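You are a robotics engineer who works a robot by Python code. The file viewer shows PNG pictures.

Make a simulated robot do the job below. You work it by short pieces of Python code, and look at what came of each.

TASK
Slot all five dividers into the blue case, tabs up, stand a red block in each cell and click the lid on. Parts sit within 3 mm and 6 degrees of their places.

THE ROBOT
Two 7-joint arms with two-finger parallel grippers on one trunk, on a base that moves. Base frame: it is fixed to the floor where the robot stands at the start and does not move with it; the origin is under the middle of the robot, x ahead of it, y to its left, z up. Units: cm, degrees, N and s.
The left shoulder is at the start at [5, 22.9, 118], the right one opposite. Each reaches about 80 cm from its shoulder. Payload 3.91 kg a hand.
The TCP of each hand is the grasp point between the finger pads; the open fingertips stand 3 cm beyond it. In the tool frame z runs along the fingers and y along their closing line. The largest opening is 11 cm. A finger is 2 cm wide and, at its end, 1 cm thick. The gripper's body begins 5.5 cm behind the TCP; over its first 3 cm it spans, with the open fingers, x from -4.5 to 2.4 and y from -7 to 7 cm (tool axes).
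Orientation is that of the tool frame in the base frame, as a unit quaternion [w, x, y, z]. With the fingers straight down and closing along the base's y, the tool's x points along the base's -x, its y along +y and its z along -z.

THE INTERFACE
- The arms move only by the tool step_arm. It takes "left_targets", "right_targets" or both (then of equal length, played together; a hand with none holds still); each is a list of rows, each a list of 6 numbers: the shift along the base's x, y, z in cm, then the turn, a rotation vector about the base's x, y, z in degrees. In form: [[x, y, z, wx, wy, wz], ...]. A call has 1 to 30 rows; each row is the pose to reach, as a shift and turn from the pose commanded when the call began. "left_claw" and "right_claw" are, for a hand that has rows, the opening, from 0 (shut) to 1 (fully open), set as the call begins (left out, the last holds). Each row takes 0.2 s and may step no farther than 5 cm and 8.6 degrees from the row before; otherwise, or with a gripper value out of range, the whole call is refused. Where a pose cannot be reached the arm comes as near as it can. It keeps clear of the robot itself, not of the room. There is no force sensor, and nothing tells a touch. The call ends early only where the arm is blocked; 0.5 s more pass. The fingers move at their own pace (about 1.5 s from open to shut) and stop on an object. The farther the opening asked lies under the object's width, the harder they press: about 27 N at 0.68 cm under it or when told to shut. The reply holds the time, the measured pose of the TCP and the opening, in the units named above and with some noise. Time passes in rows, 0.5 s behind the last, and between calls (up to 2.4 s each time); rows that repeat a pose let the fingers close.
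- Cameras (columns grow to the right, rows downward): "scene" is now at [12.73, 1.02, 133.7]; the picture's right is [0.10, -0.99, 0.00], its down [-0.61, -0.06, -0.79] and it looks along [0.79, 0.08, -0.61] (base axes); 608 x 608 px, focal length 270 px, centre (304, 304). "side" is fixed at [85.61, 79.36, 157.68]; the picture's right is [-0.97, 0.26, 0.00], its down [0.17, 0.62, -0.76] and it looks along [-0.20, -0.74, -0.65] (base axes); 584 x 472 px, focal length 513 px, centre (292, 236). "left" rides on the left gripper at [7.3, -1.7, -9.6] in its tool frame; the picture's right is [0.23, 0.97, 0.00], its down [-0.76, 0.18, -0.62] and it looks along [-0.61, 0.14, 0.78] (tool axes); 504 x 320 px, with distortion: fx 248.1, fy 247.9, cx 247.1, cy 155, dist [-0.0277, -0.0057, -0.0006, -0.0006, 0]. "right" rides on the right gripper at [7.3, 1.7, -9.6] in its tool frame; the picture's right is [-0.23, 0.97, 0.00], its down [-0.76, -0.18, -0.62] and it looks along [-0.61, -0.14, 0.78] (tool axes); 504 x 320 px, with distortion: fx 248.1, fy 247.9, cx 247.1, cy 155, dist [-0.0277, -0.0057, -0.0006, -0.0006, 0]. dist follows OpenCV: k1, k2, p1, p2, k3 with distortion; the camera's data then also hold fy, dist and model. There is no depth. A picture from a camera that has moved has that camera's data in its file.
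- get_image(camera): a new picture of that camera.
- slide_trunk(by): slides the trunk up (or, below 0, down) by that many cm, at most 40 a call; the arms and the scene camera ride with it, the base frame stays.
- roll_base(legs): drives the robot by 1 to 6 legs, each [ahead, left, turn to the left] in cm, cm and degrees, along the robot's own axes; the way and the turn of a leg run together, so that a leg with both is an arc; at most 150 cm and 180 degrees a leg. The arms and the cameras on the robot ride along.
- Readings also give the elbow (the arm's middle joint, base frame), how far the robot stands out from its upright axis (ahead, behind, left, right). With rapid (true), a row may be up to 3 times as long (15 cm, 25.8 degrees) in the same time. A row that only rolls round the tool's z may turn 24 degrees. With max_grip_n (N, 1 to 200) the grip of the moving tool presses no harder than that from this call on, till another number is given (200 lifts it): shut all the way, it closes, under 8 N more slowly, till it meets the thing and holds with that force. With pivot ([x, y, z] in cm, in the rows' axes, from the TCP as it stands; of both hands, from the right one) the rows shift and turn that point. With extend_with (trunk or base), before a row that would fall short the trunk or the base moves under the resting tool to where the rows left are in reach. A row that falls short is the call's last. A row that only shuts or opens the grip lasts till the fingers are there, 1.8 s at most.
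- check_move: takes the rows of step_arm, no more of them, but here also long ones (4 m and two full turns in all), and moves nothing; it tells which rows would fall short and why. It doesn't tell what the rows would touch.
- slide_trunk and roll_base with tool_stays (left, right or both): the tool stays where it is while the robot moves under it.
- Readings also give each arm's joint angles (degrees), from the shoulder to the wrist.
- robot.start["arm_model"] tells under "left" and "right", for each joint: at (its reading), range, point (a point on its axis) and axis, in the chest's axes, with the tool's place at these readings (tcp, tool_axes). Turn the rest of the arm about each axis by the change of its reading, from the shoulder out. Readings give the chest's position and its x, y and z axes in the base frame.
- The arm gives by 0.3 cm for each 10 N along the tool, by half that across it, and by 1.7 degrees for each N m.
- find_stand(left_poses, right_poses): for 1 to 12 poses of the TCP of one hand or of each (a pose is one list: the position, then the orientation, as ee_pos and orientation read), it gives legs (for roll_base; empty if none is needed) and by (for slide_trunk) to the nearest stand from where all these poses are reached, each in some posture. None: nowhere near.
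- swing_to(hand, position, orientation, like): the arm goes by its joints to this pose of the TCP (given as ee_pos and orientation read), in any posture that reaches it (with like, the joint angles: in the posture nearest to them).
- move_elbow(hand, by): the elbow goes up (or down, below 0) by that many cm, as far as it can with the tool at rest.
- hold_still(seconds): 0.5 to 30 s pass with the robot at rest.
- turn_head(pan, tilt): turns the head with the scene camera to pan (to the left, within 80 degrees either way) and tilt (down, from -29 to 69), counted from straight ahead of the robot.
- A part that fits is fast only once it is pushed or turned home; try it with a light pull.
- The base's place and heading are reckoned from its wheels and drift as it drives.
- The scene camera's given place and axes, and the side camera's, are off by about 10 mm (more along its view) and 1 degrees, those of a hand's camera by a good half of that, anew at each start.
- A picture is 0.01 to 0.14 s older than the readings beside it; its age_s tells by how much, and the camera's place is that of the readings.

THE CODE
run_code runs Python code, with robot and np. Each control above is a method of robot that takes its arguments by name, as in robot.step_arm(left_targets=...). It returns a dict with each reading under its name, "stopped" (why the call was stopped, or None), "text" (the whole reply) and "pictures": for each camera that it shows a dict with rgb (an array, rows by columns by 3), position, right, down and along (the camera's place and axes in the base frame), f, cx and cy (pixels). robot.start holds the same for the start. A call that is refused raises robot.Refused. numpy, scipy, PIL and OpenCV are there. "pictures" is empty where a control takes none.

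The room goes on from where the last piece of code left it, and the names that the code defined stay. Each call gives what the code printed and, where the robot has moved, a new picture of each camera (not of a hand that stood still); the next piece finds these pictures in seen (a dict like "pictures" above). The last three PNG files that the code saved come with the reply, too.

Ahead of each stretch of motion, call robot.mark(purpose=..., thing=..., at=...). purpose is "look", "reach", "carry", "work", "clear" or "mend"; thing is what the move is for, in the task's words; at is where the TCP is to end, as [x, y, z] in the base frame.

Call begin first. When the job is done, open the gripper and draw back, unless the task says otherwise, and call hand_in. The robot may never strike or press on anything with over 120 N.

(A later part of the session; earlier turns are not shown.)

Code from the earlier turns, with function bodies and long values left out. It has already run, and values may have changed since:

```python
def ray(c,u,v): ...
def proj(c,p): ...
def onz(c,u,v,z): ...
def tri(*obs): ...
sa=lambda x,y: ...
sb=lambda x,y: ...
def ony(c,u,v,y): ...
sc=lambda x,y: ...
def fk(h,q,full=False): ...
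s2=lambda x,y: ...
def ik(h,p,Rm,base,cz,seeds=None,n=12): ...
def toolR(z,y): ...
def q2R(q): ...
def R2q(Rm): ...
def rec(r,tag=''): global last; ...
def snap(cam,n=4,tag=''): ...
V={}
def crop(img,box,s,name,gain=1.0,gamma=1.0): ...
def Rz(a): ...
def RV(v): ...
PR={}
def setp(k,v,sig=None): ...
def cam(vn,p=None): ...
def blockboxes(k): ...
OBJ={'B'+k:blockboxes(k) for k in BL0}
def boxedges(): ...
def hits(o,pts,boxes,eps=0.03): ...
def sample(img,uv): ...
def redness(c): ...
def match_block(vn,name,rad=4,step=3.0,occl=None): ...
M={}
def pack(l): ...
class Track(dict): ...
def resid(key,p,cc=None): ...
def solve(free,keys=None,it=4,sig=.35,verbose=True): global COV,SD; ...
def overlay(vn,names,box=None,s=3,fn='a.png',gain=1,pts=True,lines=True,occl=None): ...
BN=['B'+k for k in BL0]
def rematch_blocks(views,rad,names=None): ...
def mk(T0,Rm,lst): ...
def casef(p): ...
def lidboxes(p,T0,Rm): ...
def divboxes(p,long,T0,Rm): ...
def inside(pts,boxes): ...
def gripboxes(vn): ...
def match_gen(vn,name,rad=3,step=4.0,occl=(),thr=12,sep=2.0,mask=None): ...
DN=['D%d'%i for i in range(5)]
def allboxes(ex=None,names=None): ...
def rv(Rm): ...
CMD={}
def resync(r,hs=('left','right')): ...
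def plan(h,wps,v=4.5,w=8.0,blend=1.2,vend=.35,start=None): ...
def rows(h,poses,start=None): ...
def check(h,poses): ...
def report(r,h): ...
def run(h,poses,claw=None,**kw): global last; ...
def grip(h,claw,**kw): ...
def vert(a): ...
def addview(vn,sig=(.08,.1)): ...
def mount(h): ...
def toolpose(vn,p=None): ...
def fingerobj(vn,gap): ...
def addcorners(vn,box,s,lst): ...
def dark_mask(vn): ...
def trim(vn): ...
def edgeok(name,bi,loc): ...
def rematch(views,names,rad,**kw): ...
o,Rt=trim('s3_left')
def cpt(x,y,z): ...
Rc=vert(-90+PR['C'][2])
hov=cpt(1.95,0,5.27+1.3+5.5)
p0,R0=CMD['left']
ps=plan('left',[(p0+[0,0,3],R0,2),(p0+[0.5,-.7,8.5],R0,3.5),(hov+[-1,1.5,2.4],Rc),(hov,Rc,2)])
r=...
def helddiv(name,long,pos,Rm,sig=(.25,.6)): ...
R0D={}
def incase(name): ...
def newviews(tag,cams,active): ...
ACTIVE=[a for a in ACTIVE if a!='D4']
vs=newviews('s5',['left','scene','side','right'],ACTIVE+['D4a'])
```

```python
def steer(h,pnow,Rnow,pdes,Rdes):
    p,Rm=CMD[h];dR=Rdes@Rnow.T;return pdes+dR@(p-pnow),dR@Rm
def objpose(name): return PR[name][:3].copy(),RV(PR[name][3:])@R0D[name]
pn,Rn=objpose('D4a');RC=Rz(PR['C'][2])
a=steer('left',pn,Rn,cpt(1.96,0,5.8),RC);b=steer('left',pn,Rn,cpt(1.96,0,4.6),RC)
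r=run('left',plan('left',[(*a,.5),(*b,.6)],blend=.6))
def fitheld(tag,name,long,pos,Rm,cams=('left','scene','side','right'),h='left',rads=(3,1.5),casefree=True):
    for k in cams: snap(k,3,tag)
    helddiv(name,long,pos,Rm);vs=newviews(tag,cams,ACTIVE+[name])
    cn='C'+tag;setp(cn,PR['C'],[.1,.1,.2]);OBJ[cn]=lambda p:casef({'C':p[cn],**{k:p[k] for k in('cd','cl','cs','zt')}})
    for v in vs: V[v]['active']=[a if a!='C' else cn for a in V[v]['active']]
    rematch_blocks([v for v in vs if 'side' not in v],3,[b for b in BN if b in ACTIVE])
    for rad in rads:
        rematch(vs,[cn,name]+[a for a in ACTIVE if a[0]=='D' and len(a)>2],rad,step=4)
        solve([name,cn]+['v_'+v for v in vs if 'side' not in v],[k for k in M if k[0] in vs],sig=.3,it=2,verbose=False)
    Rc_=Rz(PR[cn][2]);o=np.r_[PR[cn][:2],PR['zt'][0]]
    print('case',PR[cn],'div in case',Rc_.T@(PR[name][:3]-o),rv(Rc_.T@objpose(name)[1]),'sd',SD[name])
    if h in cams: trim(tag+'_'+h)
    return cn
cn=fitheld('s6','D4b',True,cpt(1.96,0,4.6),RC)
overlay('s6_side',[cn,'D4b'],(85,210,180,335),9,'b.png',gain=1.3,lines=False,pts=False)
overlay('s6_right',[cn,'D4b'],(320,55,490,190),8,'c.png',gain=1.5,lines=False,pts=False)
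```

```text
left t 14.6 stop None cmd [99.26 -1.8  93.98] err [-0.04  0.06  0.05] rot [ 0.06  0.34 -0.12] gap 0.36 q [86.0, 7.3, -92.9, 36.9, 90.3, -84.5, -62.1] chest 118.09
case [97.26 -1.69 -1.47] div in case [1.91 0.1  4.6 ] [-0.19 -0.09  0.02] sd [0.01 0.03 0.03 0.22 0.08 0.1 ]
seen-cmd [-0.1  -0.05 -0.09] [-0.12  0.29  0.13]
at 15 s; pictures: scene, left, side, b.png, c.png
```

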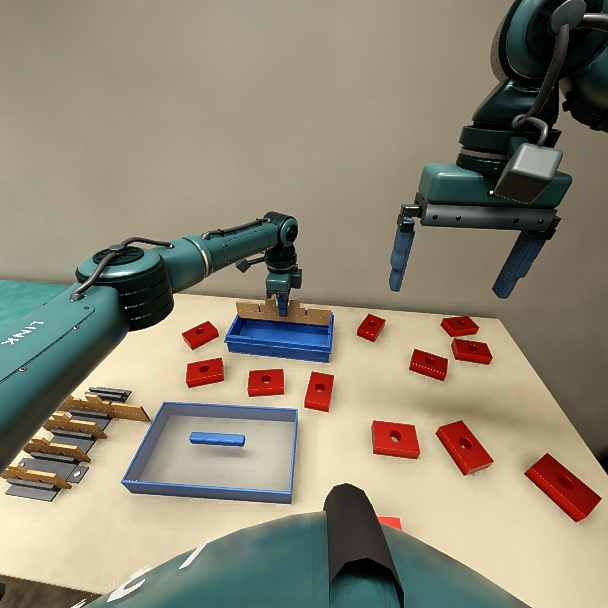

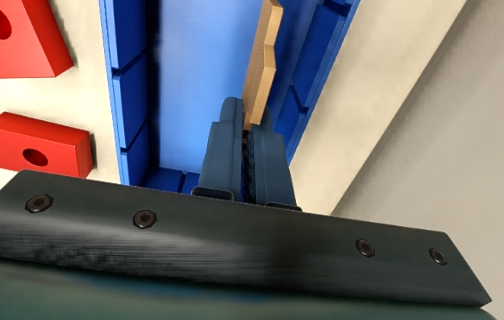

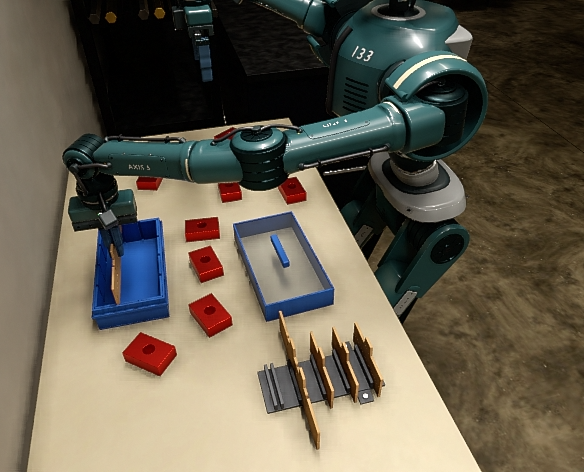

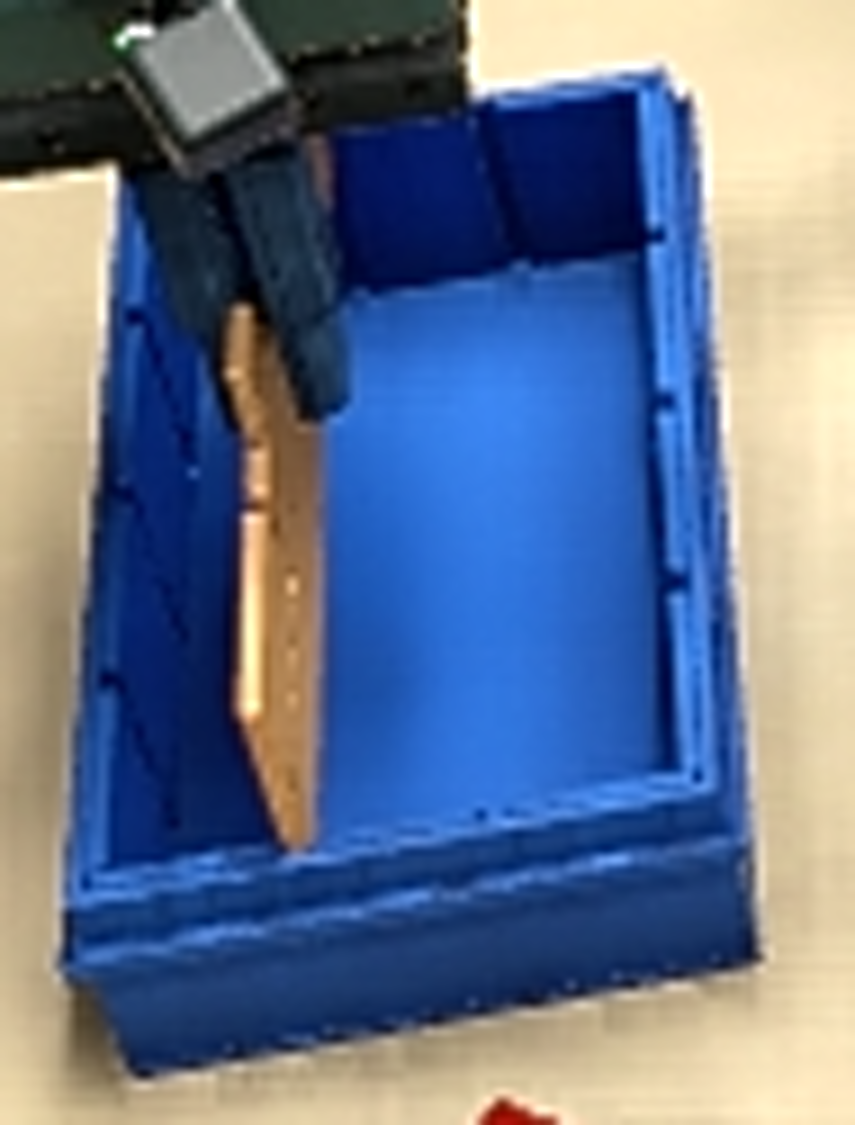

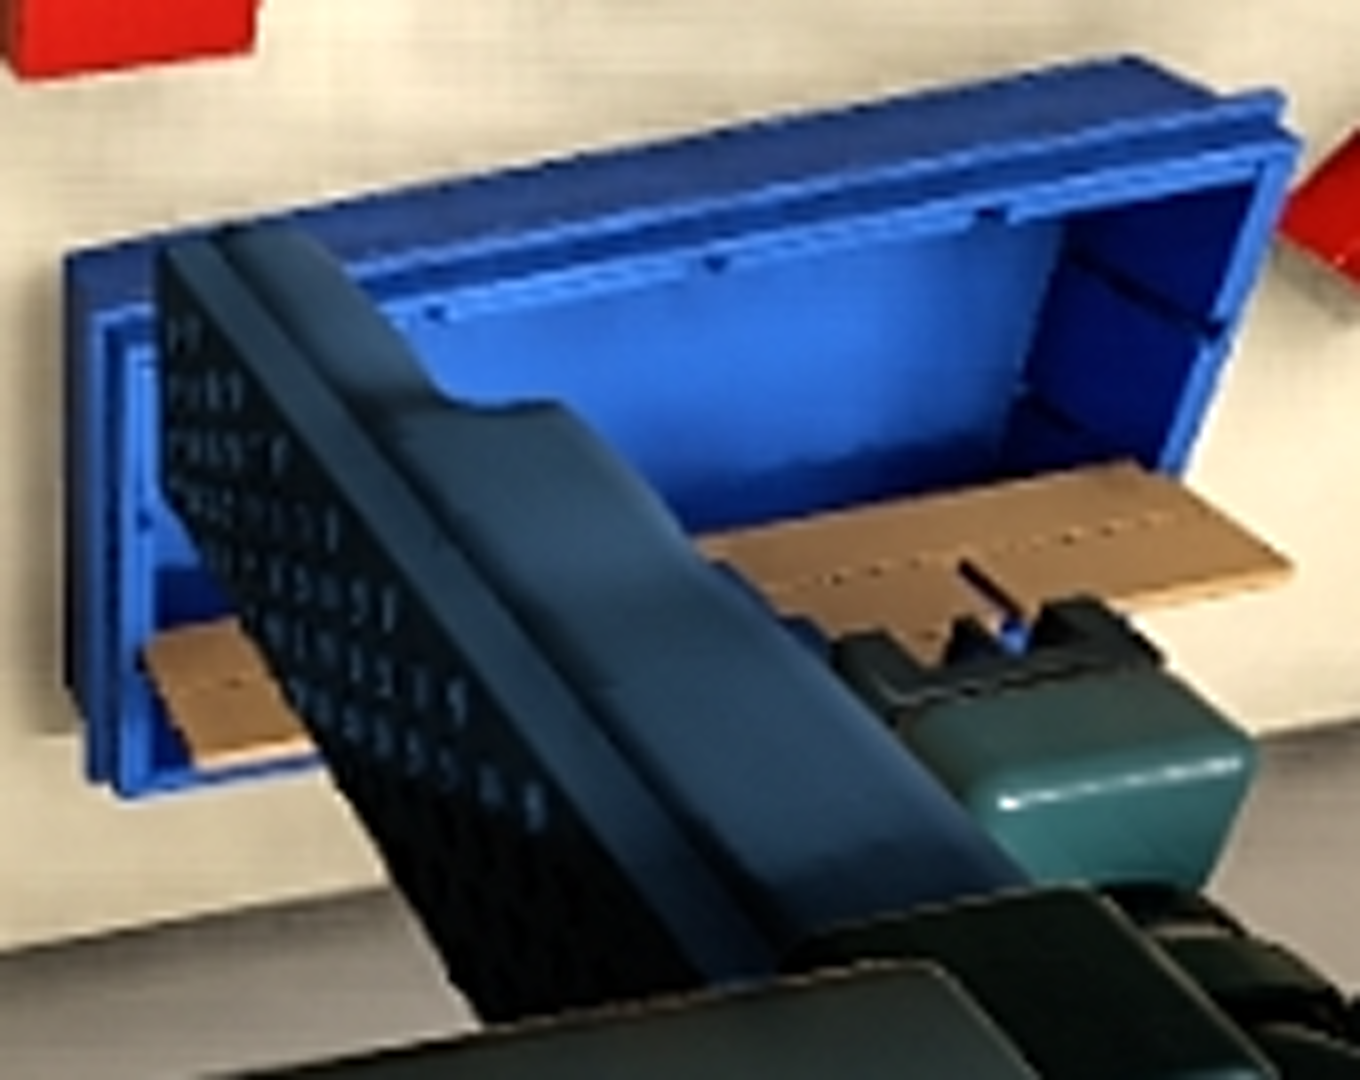

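```python
pn,Rn=objpose('D4b')
b=steer('left',pn,Rn,cpt(1.95,0.02,0.12),RC)
r=run('left',plan('left',[(*b,1.1)],blend=.8))
cn=fitheld('s7','D4c',True,cpt(1.95,0,.32),RC)
overlay('s7_left',[cn,'D4c'],(60,0,400,220),4,'a.png')
```

```text
left t 16.1 stop None cmd [99.3  -1.89 89.5 ] err [-0.06 -0.03  0.24] rot [0.43 0.33 0.1 ] gap 0.36 q [81.7, 4.5, -92.9, 31.4, 88.3, -81.2, -64.5] chest 117.97
case [97.27 -1.68 -1.45] div in case [1.96 0.08 0.38] [ 0.13 -0.37  0.11] sd [0.06 0.06 0.2  0.56 0.51 0.28]
seen-cmd [0.02 0.01 0.38] [ 0.4   0.37 -0.06]
at 16 s; pictures: scene, left, side, a.png
```

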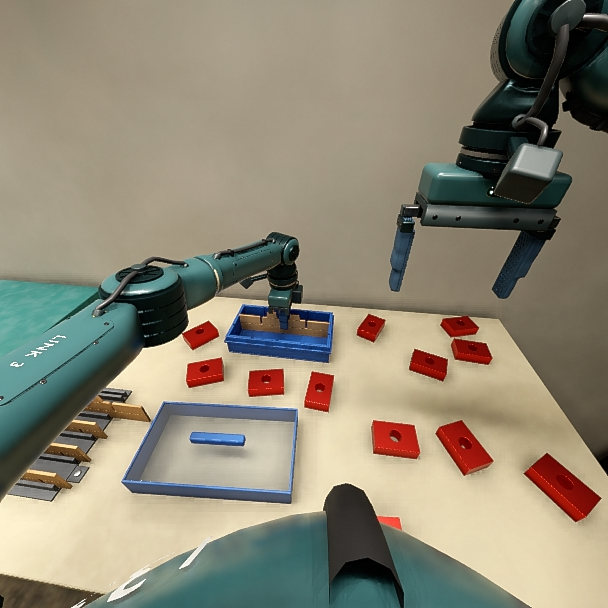

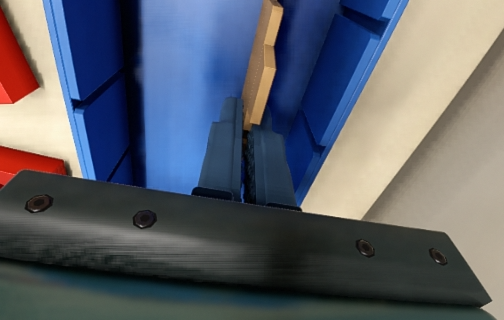

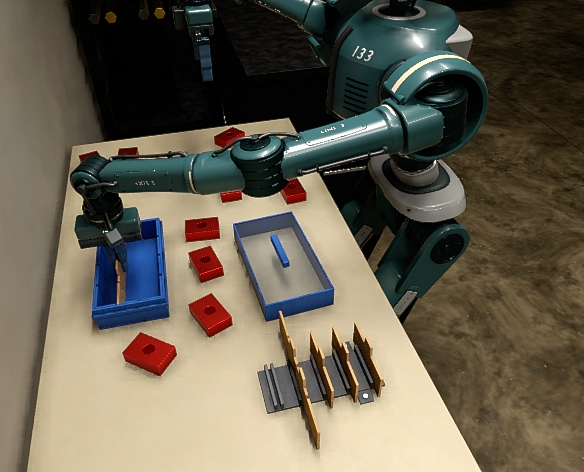

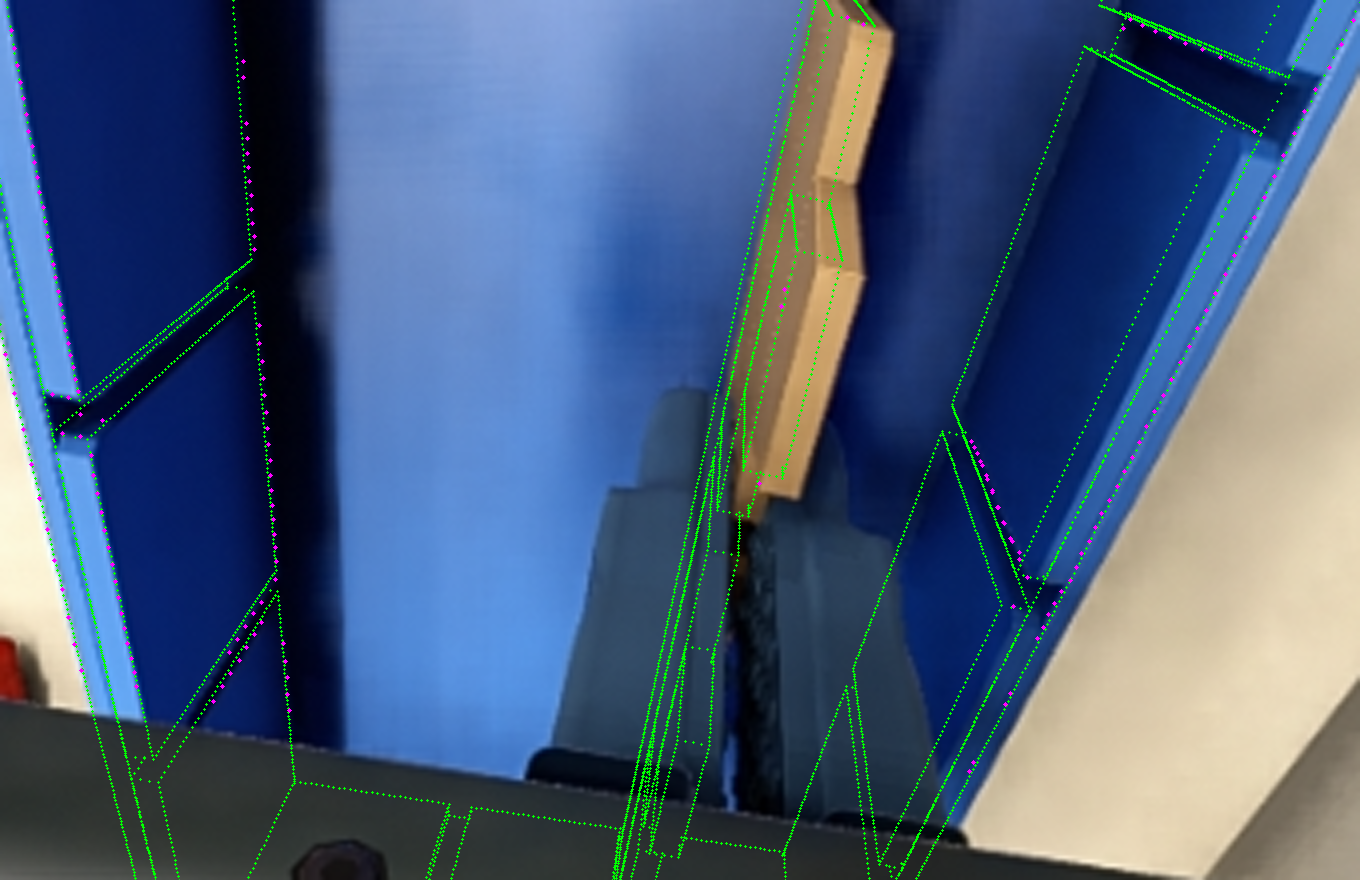

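```python
print([(k,len(M[k][0])) for k in M if k[0][:2]=='s7' and k[1][0]!='B'])
o5,R5=toolpose('s6_left');pn,Rn=objpose('D4b');inh=(R5.T@(pn-o5),R5.T@Rn);print('in hand',inh[0],rv(inh[1]@Rz(0).T))
PR['v_s7_left'][:]=0
o,Rt=toolpose('s7_left');print(o,o-CMD['left'][0])
helddiv('D4c',True,o+Rt@inh[0],Rt@inh[1])
vs=['s7_'+k for k in('left','scene','side','right')];cn='Cs7'
overlay('s7_left',[cn,'D4c'],(60,0,400,220),4,'b.png',pts=False)
for rad in(6,4,2,1.5):
    rematch(vs,[cn,'D4c'],rad,step=4);solve(['D4c',cn]+['v_'+v for v in vs if 'side' not in v],[k for k in M if k[0] in vs],sig=.25*rad,it=2)
print(incase('D4c'),SD['D4c'],PR[cn]);trim('s7_left')
overlay('s7_left',[cn,'D4c'],(60,0,400,220),4,'a.png')
overlay('s7_scene',[cn,'D4c'],(215,290,345,370),10,'c.png',gain=1.2)
```

```text
[(('s7_left', 'Cs7'), 181), (('s7_left', 'D4c'), 5), (('s7_scene', 'Cs7'), 100), (('s7_scene', 'D4c'), 3), (('s7_side', 'Cs7'), 183), (('s7_side', 'D4c'), 16), (('s7_right', 'Cs7'), 177)]
in hand [ 0.23 -0.02  5.54] [-127.06 -127.23   -0.17]
[99.35 -1.94 89.72] [ 0.04 -0.05  0.22]
n 1625 median abs 0.154 >1px 0.102
n 1636 median abs 0.141 >1px 0.031
n 1622 median abs 0.127 >1px 0.014
n 1619 median abs 0.122 >1px 0.009
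(array([1.91, 0.08, 0.4 ]), array([0.15, 0.14, 0.03])) [0.02 0.04 0.05 0.31 0.09 0.15] [97.27 -1.71 -1.48]
seen-cmd [-0.12 -0.01  0.16] [0.18 0.41 0.2 ]
at 16 s; pictures: b.png, a.png, c.png
```

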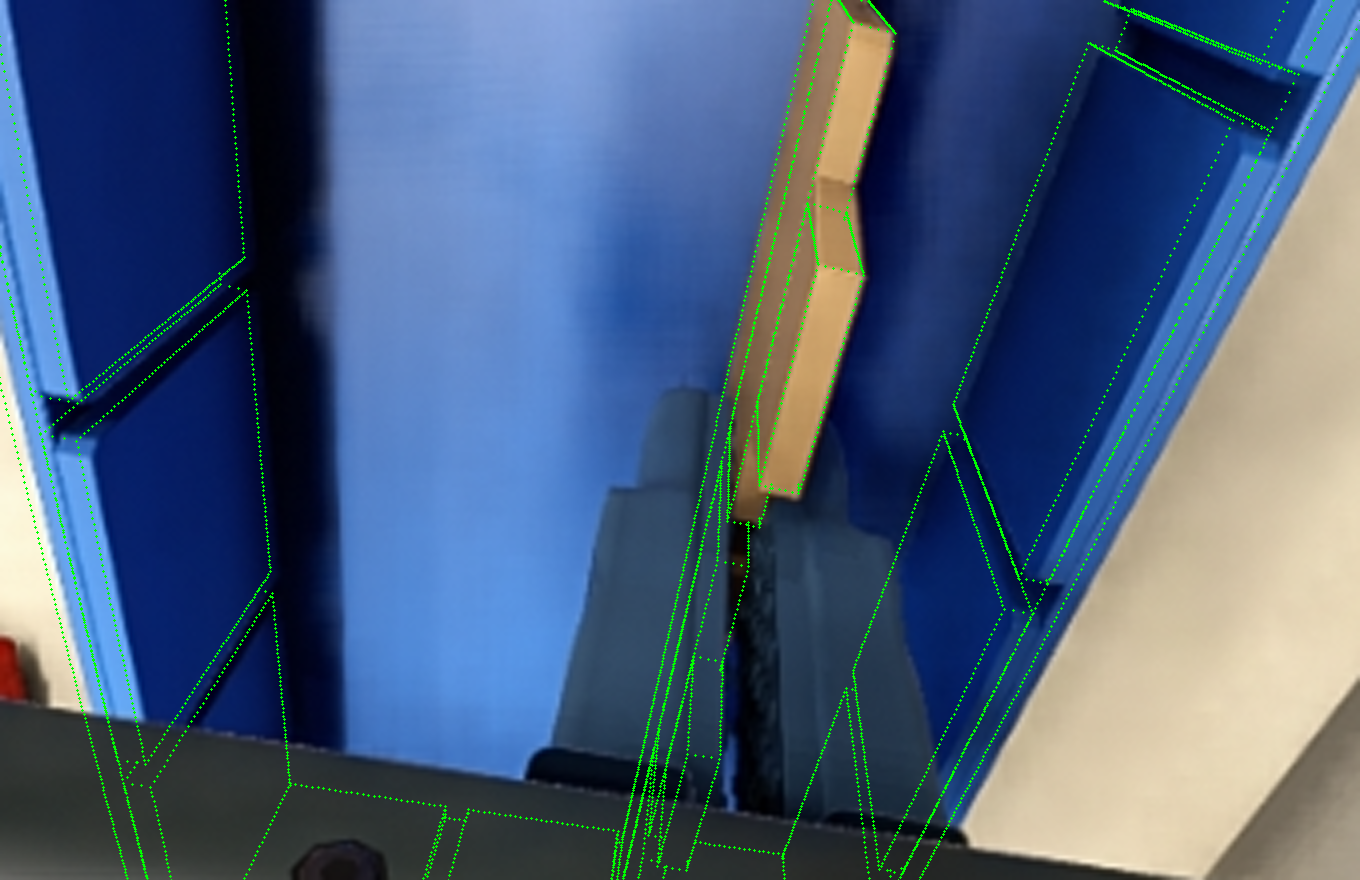

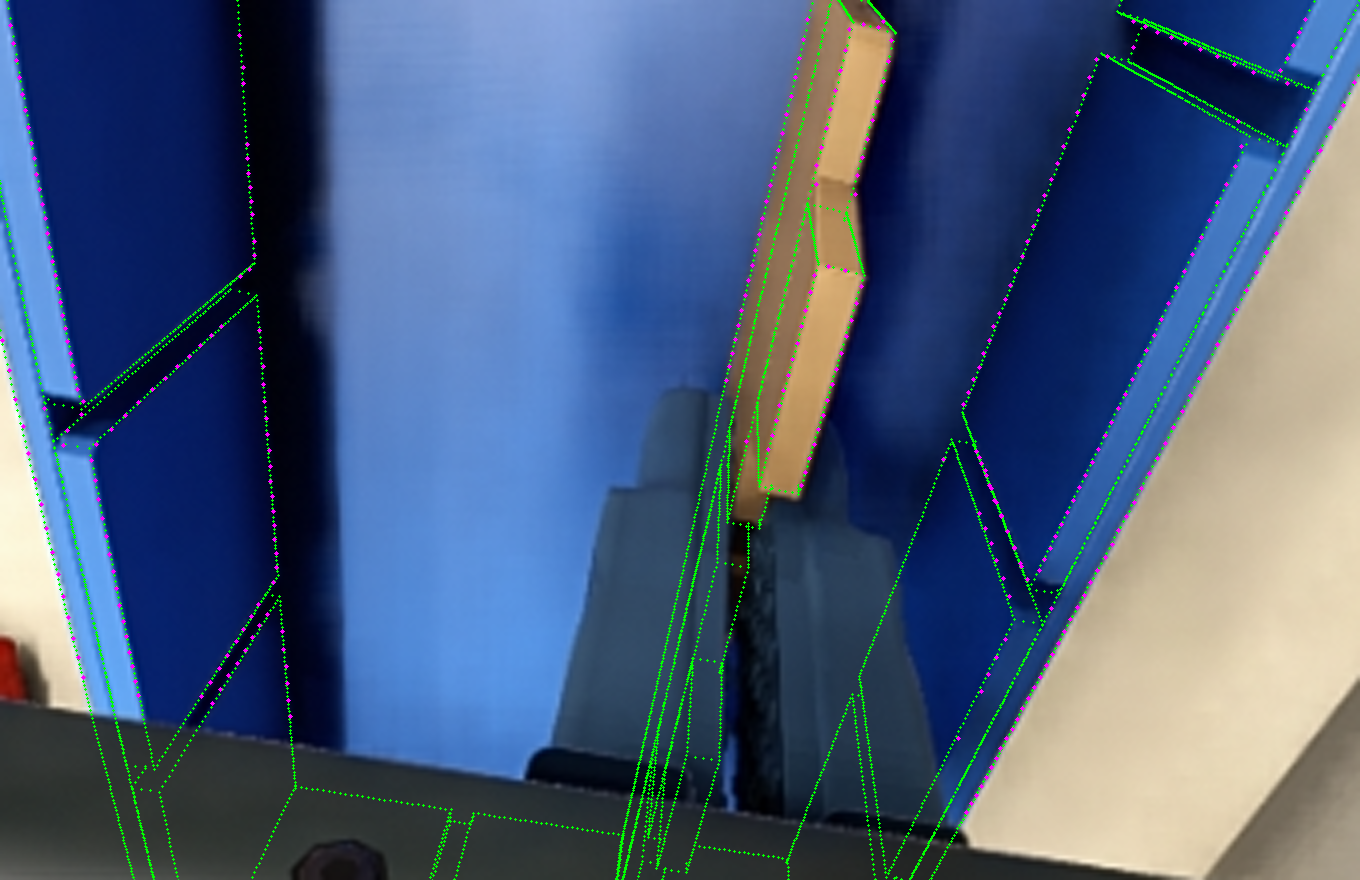

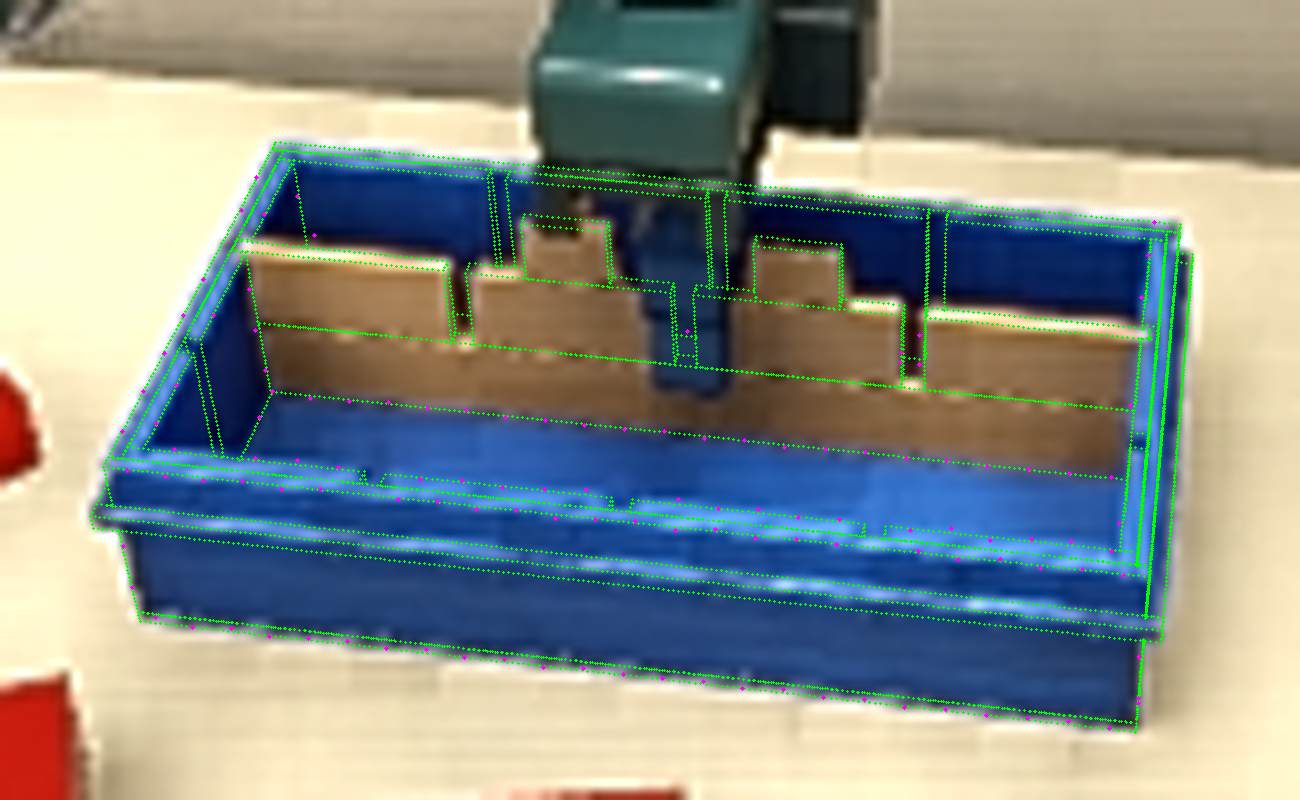

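```python
p,Rm=CMD['left'];CMD['left']=(p+[-.07,-.04,-.04],RV([.1,.33,.15])@Rm)
robot.mark(purpose='clear',thing='long divider',at=list((CMD['left'][0]+[0,0,7]).round(1)))
grip('left',.24)
ACTIVE.append('D4c')
p0,R0=CMD['left'];Rd=vert(-90+PR['D3'][2]);g=np.r_[PR['D3'][:2],89.8]
robot.mark(purpose='reach',thing='second long divider',at=list(g.round(1)))
ps=plan('left',[(p0+[0,0,4],R0,2.5),(p0+[-1,1,8],R0),(g+[1,-1.5,9],Rd),(g+[0,0,5.5],Rd,3),(g,Rd,2)])
r=run('left',ps)
def fitview(tag,h,names,free=(),rads=(6,3,1.5),blocks=True,n=3):
    vn=tag+'_'+h;snap(h,n,tag);newviews(tag,[h],ACTIVE)
    if blocks: rematch_blocks([vn],4,[b for b in BN if b in ACTIVE])
    for i,rad in enumerate(rads):
        if names: rematch([vn],names,rad,step=4)
        if blocks and i==len(rads)-1: rematch_blocks([vn],2,[b for b in BN if b in ACTIVE])
        solve(['v_'+vn]+(list(free) if i else []),[k for k in M if k[0]==vn or k[1] in free],sig=max(.3,.25*rad),it=2,verbose=i==len(rads)-1)
    return trim(vn)
o,Rt=fitview('s8','left',['D0','D1','D2','D3'],['D3'])
print('div in tool',Rt.T@(np.r_[PR['D3'][:2],PR['zt'][0]+PR['dz'][0]]-o))
overlay('s8_left',['D0','D1','D2','D3'],(0,0,420,220),3,'a.png')
```

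```text
left t 16.7 stop None cmd [99.23 -1.93 89.46] err [-0.07  0.11  0.07] rot [ 0.33  0.   -0.05] gap 2.66 q [81.5, 4.5, -93.0, 31.6, 88.2, -80.9, -64.4] chest 117.96
left t 20.5 stop None cmd [71.92 31.49 89.8 ] err [0.15 0.12 0.29] rot [ 0.4  -0.08 -0.14] gap 2.66 q [79.8, 87.1, -96.6, 107.6, 84.0, -74.2, -69.9] chest 118.34
n 1042 median abs 0.175 >1px 0.077
seen-cmd [ 0.19 -0.02  0.07] [ 0.32 -0.18 -0.25]
div in tool [-0.03 -0.22  5.57]
at 21 s; pictures: scene, left, side, a.png
```

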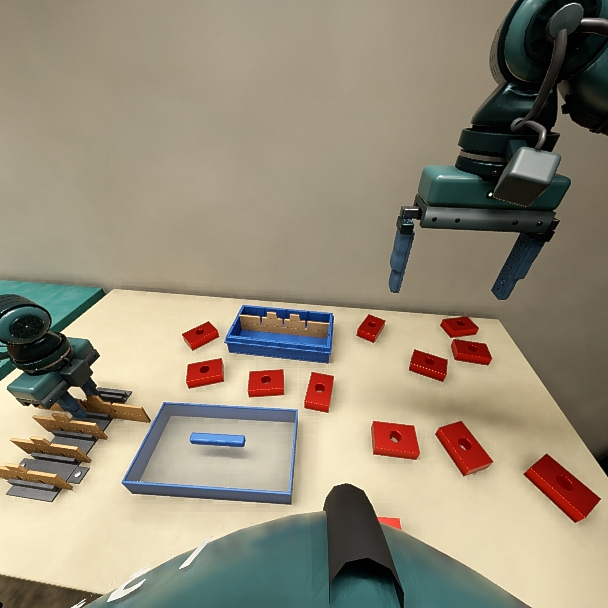

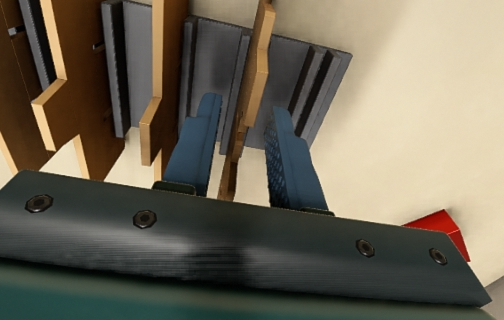

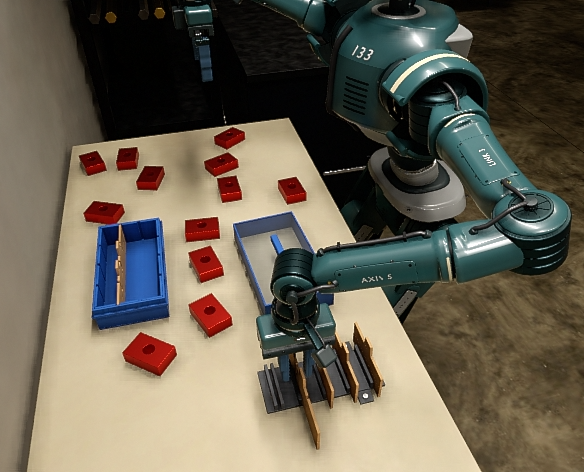

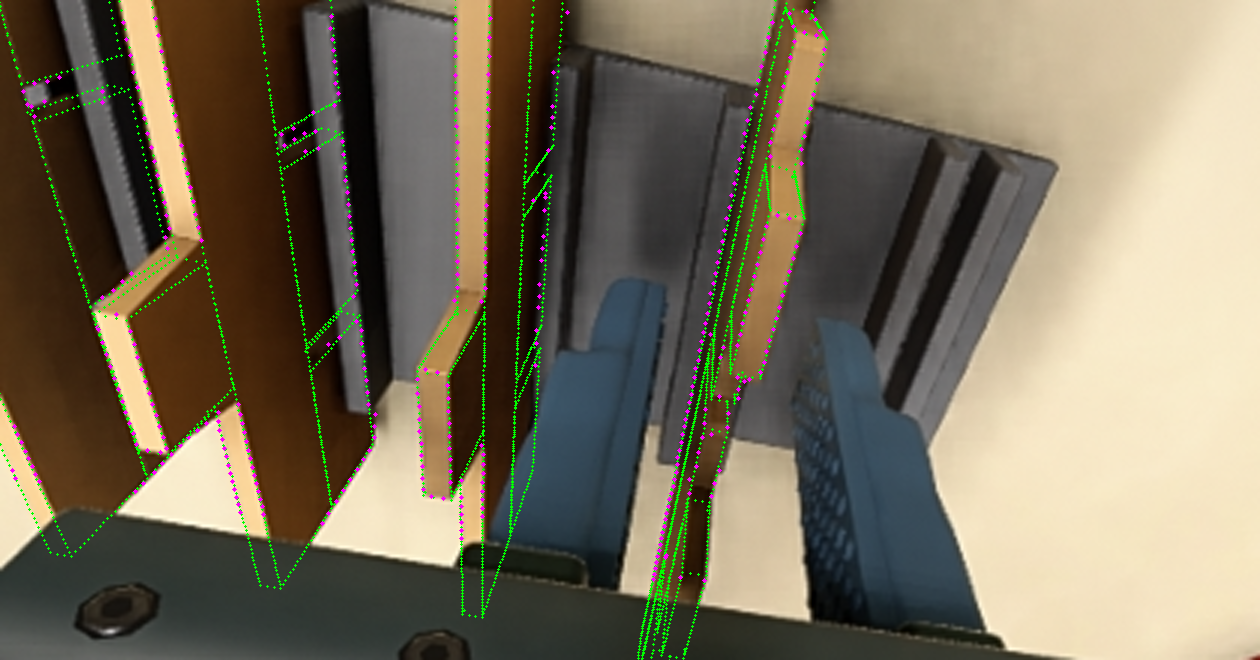

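```python
p,Rm=CMD['left'];r=run('left',[(p+[-.17,0,0],Rm)],0)
if r['left_finger_gap']>0.6: r=grip('left',0)
Rdiv=Rz(PR['D3'][2]);inh=(np.array([-.03,0,5.57]),Rt.T@Rdiv)
ACTIVE.remove('D3')
def fitheld(tag,name,long,inh,cams=('left','scene','side','right'),h='left',rads=(5,3,1.5)):
    for k in cams: snap(k,3,tag)
    vs=newviews(tag,cams,ACTIVE+[name]);o,Rt=toolpose(tag+'_'+h);helddiv(name,long,o+Rt@inh[0],Rt@inh[1])
    cn='C'+tag;setp(cn,PR['C'],[.1,.1,.2]);OBJ[cn]=lambda p:casef({'C':p[cn],**{k:p[k] for k in('cd','cl','cs','zt')}})
    for v in vs: V[v]['active']=[a if a!='C' else cn for a in V[v]['active']]
    rematch_blocks([v for v in vs if 'side' not in v],3,[b for b in BN if b in ACTIVE])
    for rad in rads:
        rematch(vs,[cn,name],rad,step=4)
        solve([name,cn]+['v_'+v for v in vs if 'side' not in v],[k for k in M if k[0] in vs],sig=max(.3,.22*rad),it=2,verbose=rad==rads[-1])
    Rc_=Rz(PR[cn][2]);o=np.r_[PR[cn][:2],PR['zt'][0]]
    print('case',PR[cn],'div in case',Rc_.T@(PR[name][:3]-o),rv(Rc_.T@objpose(name)[1]),'sd',SD[name])
    o,Rt=trim(tag+'_'+h);pn,Rn=objpose(name);inh=(Rt.T@(pn-o),Rt.T@Rn);print('in hand',inh[0])
    return cn,inh
Rc=vert(-90+PR['C'][2]);hov=cpt(-1.95,0,5.29+.9+5.55);p0,R0=CMD['left']
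robot.mark(purpose='carry',thing='second long divider',at=list(cpt(-1.95,0,5.85).round(1)))
ps=plan('left',[(p0+[0,0,3],R0,2),(p0+[0.5,-.3,8.5],R0,3.5),(hov+[-1,1.5,2.8],Rc),(hov,Rc,2)])
assert 0.1<r['left_finger_gap']<0.5
r=run('left',ps)
cn,inh=fitheld('s9','D3a',True,inh)
overlay('s9_left',[cn,'D3a','D4c'],(60,0,400,220),4,'a.png')
overlay('s9_side',[cn,'D3a'],(85,210,180,335),9,'b.png',gain=1.3)
```

```text
left t 21.3 stop None cmd [71.75 31.49 89.8 ] err [0.1  0.26 0.21] rot [ 0.4  -0.08 -0.14] gap 0.35 q [79.7, 87.6, -96.5, 108.0, 83.9, -74.1, -69.9] chest 118.34
left t 24.9 stop None cmd [95.31 -1.64 95.49] err [ 0.13 -0.03  0.13] rot [ 0.08  0.08 -0.44] gap 0.35 q [88.8, 16.8, -94.5, 57.8, 91.6, -85.3, -51.2] chest 117.96
n 1701 median abs 0.12 >1px 0.021
case [97.27 -1.7  -1.49] div in case [-1.94 -0.12  6.13] [-0.24  0.33 -0.28] sd [0.01 0.02 0.04 0.2  0.09 0.11]
seen-cmd [ 0.03 -0.07 -0.  ] [-0.07  0.02 -0.32]
in hand [-0.05 -0.02  5.6 ]
at 25 s; pictures: scene, left, side, a.png, b.png
```

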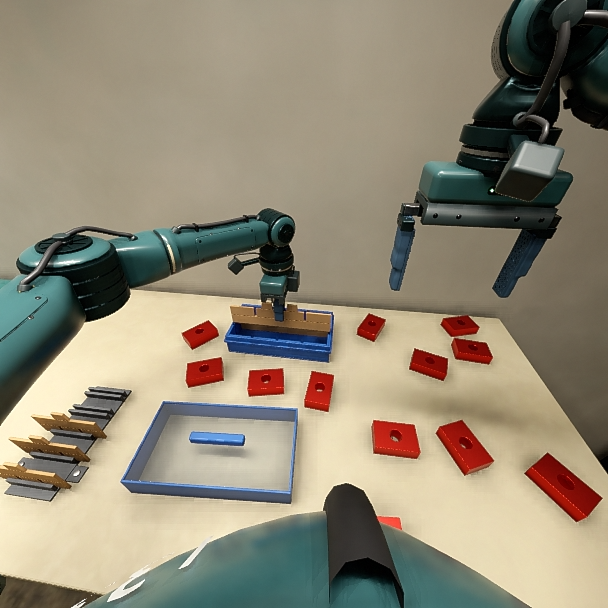

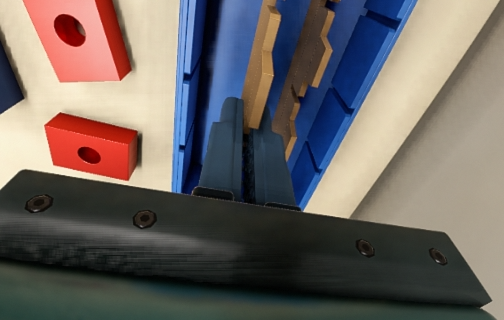

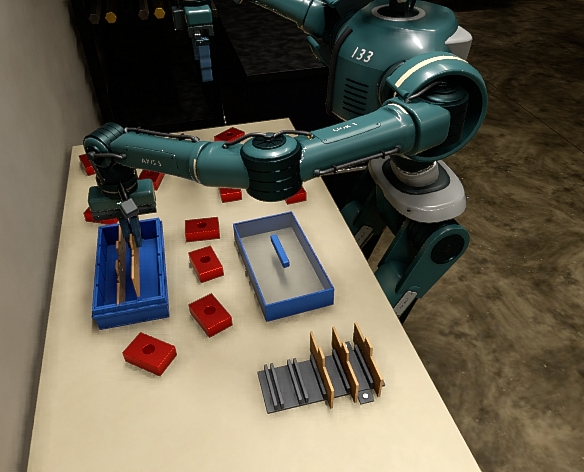

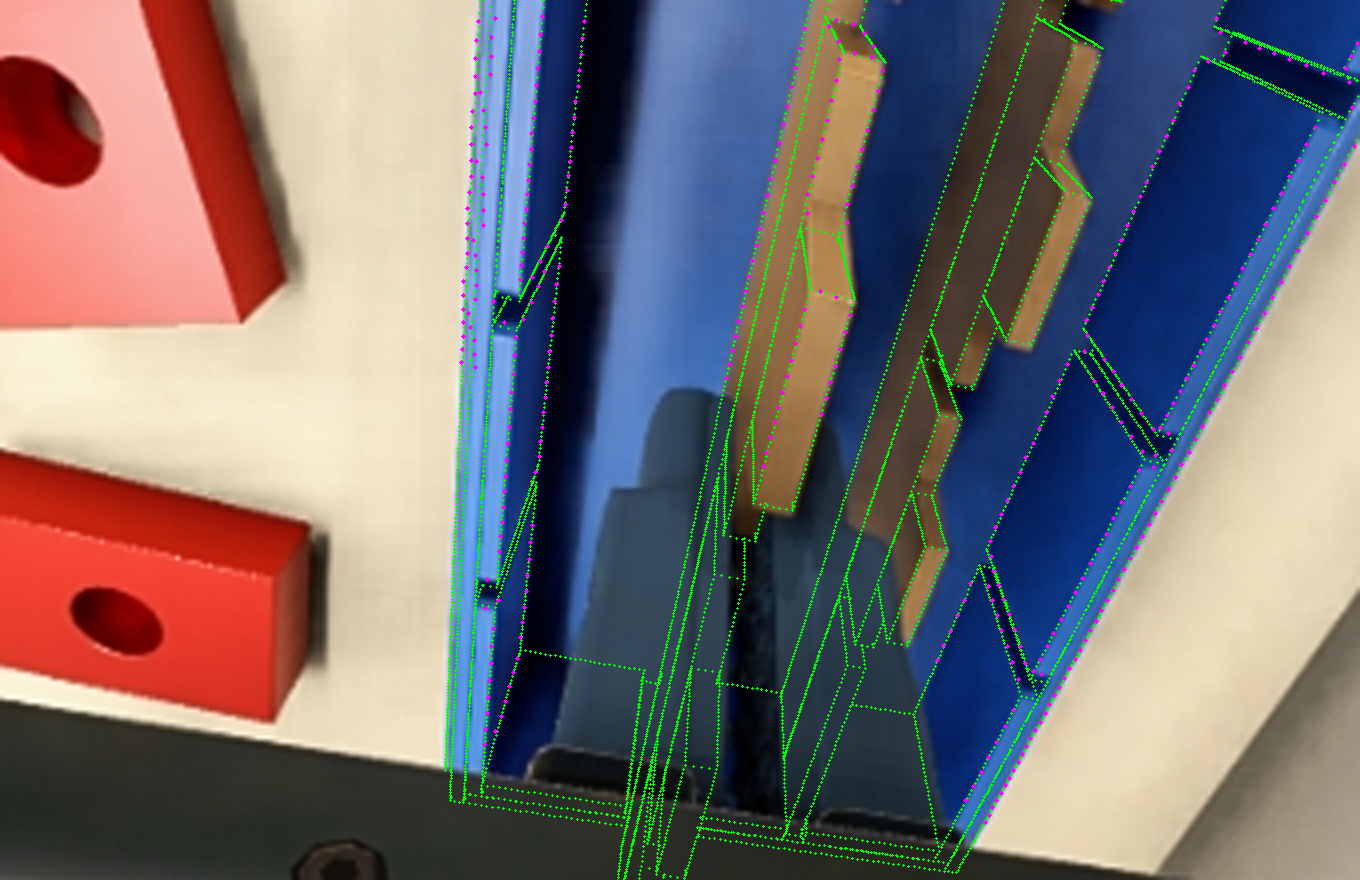

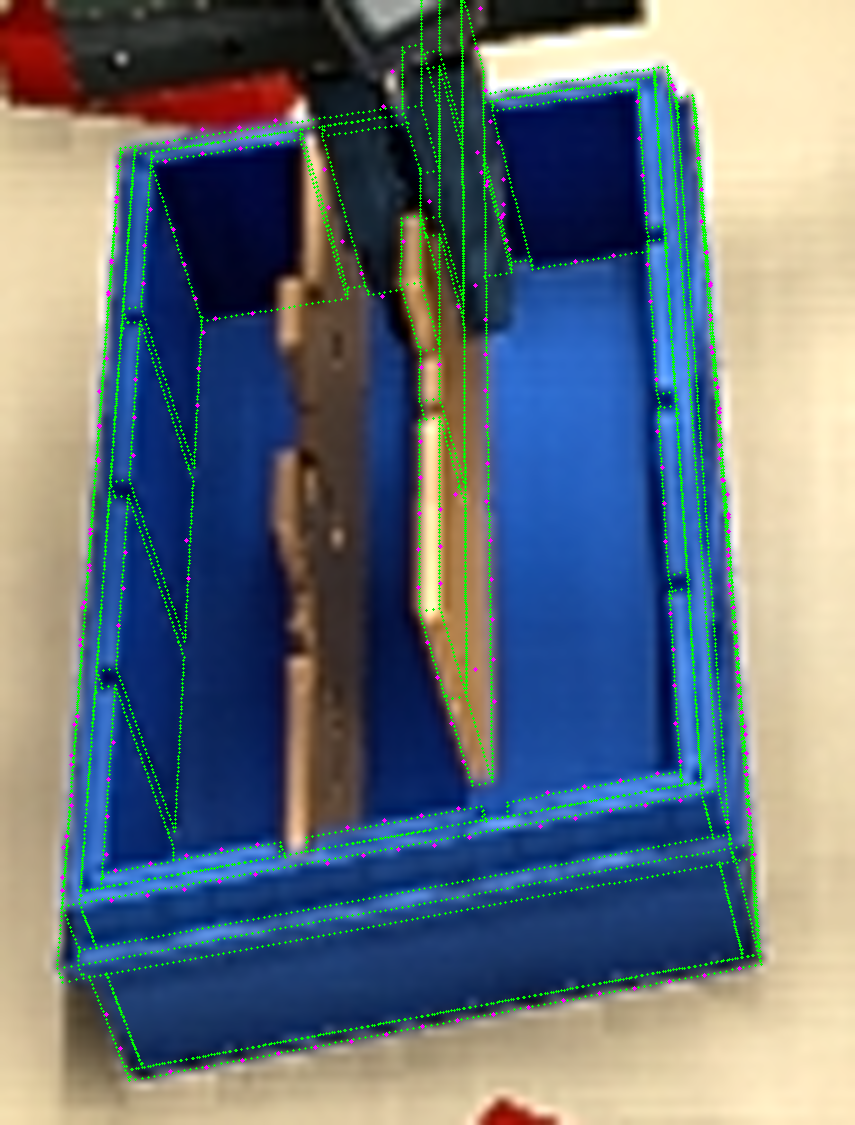

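```python
pn,Rn=objpose('D3a')
a=steer('left',pn,Rn,cpt(-1.95,0.02,5.7),RC);b=steer('left',pn,Rn,cpt(-1.95,0.02,4.3),RC);c_=steer('left',pn,Rn,cpt(-1.95,0.02,0.12),RC)
r=run('left',plan('left',[(*a,.4),(*b,.6)],blend=.6))
e=r['left_ee_pos'][2]-CMD['left'][0][2];er=np.linalg.norm(rv(q2R(r['left_orientation'])@CMD['left'][1].T))
if e<.4 and er<1:
    r=run('left',plan('left',[(*c_,1.1)],blend=.8))
cn,inh=fitheld('s10','D3c',True,inh)
overlay('s10_left',[cn,'D3c','D4c'],(60,0,400,220),4,'a.png')
```

```text
left t 26.2 stop None cmd [95.27 -1.51 93.66] err [0.07 0.04 0.28] rot [ 0.   -0.24 -0.23] gap 0.35 q [87.1, 17.2, -94.9, 58.4, 90.2, -83.4, -50.5] chest 117.96
left t 27.7 stop None cmd [95.27 -1.51 89.48] err [0.18 0.04 0.48] rot [ 0.08 -0.16 -0.23] gap 0.35 q [83.0, 16.0, -95.3, 55.7, 88.0, -80.0, -51.5] chest 117.98
n 1693 median abs 0.133 >1px 0.014
case [97.26 -1.7  -1.49] div in case [-1.9   0.07  0.32] [ 0.1  -0.09 -0.03] sd [0.01 0.02 0.07 0.29 0.09 0.13]
seen-cmd [ 0.07 -0.04  0.25] [-0.12 -0.14 -0.14]
in hand [-0.05 -0.02  5.66]
at 28 s; pictures: scene, left, side, a.png
```

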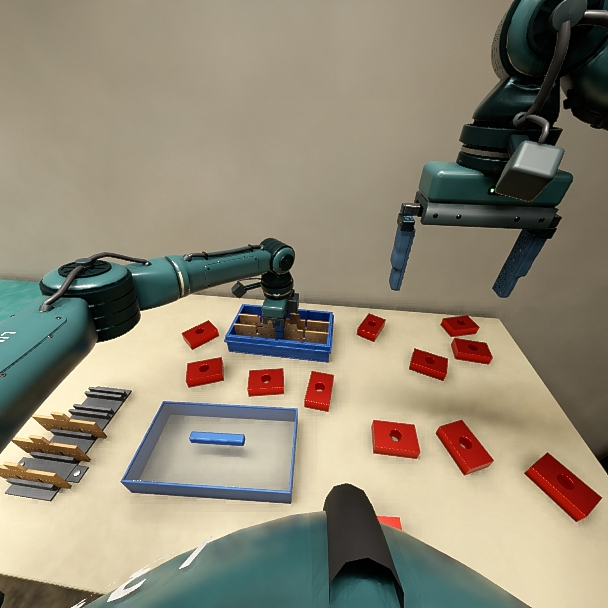

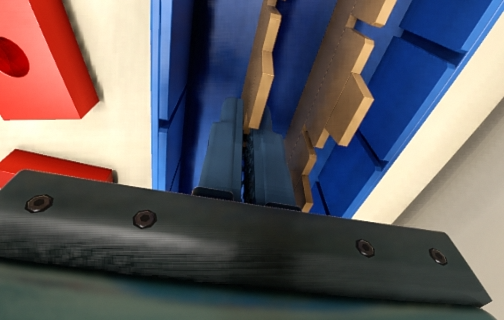

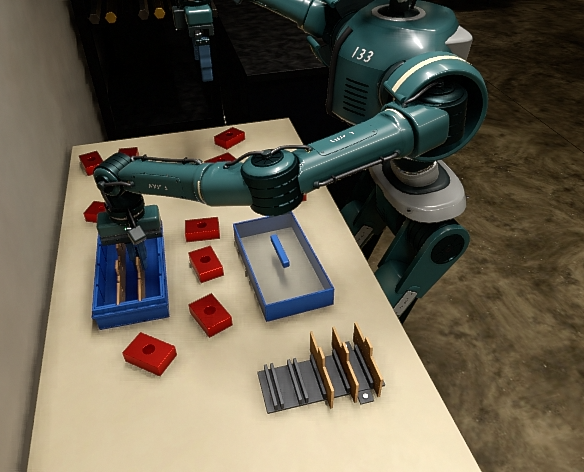

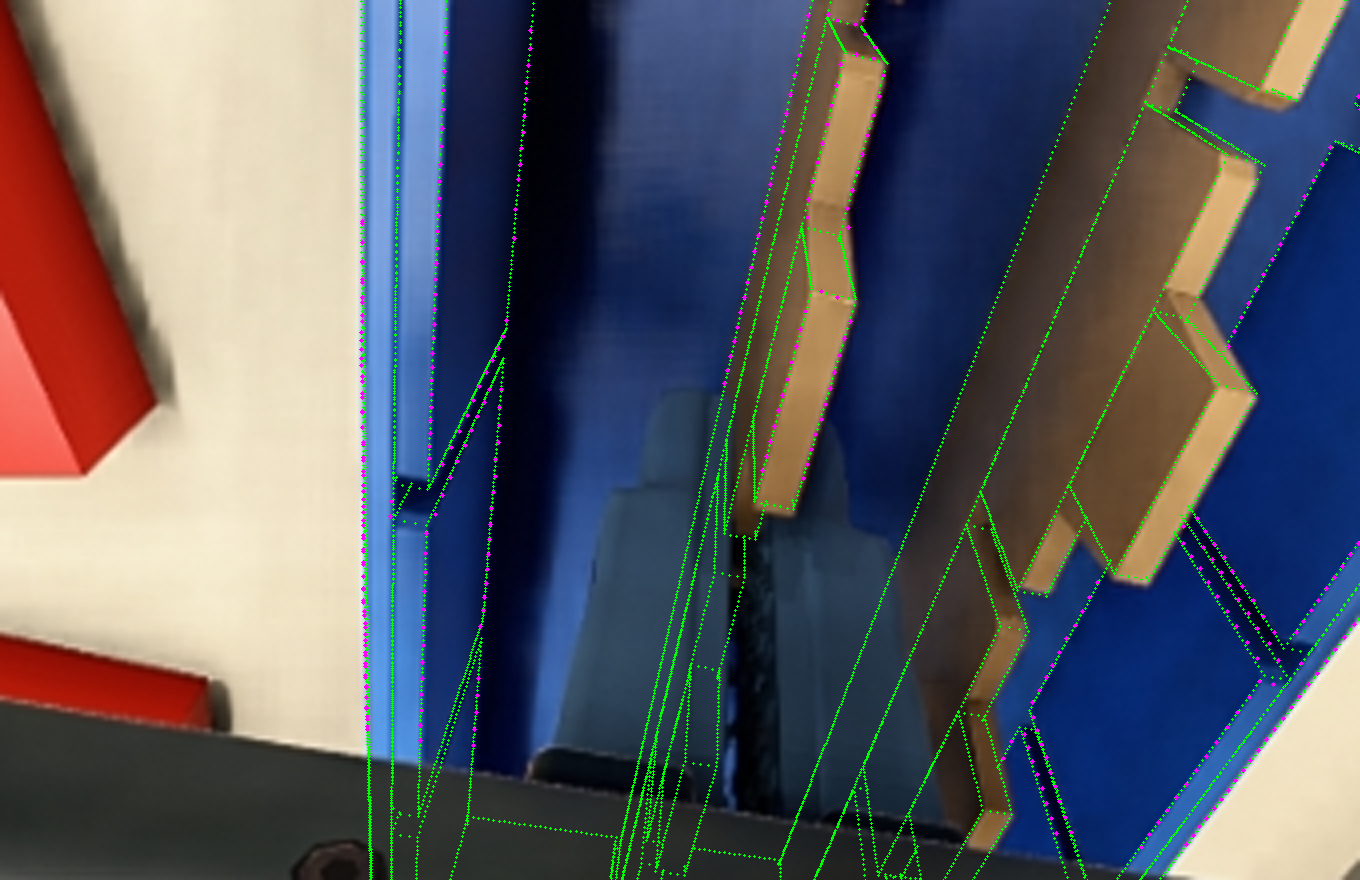

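```python
robot.mark(purpose='clear',thing='second long divider',at=list((CMD['left'][0]+[0,0,7]).round(1)))
grip('left',.2)
ACTIVE.append('D3c')
def reach_short(i,tag,R0lift=None):
    n='D%d'%i;p0,R0=CMD['left'];Rd=vert(-90+PR[n][2]);g=np.r_[PR[n][:2],90.5]+[-.1,0,-.05]
    robot.mark(purpose='reach',thing='short divider',at=list(g.round(1)))
    ps=plan('left',[(p0+[0,0,4],R0,2.5),(p0+[-.5,.5,7.5],R0),(g+[1,-1.5,8],Rd),(g+[0,0,5],Rd,3),(g,Rd,2)])
    t=check('left',ps);print(t);assert 'every row' in t
    run('left',ps,.24)
    o,Rt=fitview(tag,'left',[d for d in('D0','D1','D2') if d in ACTIVE],[n])
    d=Rt.T@(np.r_[PR[n][:2],PR['zt'][0]+PR['dz'][0]]-o);print('div in tool',d)
    overlay(tag+'_left',[d for d in('D0','D1','D2') if d in ACTIVE],(0,0,420,220),3,'a.png')
    return d,Rt.T@Rz(PR[n][2])
inh=reach_short(2,'s11')
```

```text
left t 28.4 stop None cmd [95.27 -1.51 89.48] err [0.12 0.2  0.17] rot [ 0.08 -0.16 -0.23] gap 2.23 q [82.8, 16.2, -95.4, 55.9, 87.9, -79.8, -51.4] chest 117.96
every row is in reach
left t 32.2 stop None cmd [67.8  31.49 90.45] err [-0.01  0.08  0.15] rot [ 0.08 -0.08 -0.33] gap 2.65 q [84.3, 95.5, -100.6, 116.2, 83.1, -75.1, -69.7] chest 117.76
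n 937 median abs 0.133 >1px 0.064
seen-cmd [-0.09 -0.11 -0.04] [-0.02 -0.17 -0.22]
div in tool [0.12 0.17 6.12]
at 32 s; pictures: scene, left, side, a.png
```

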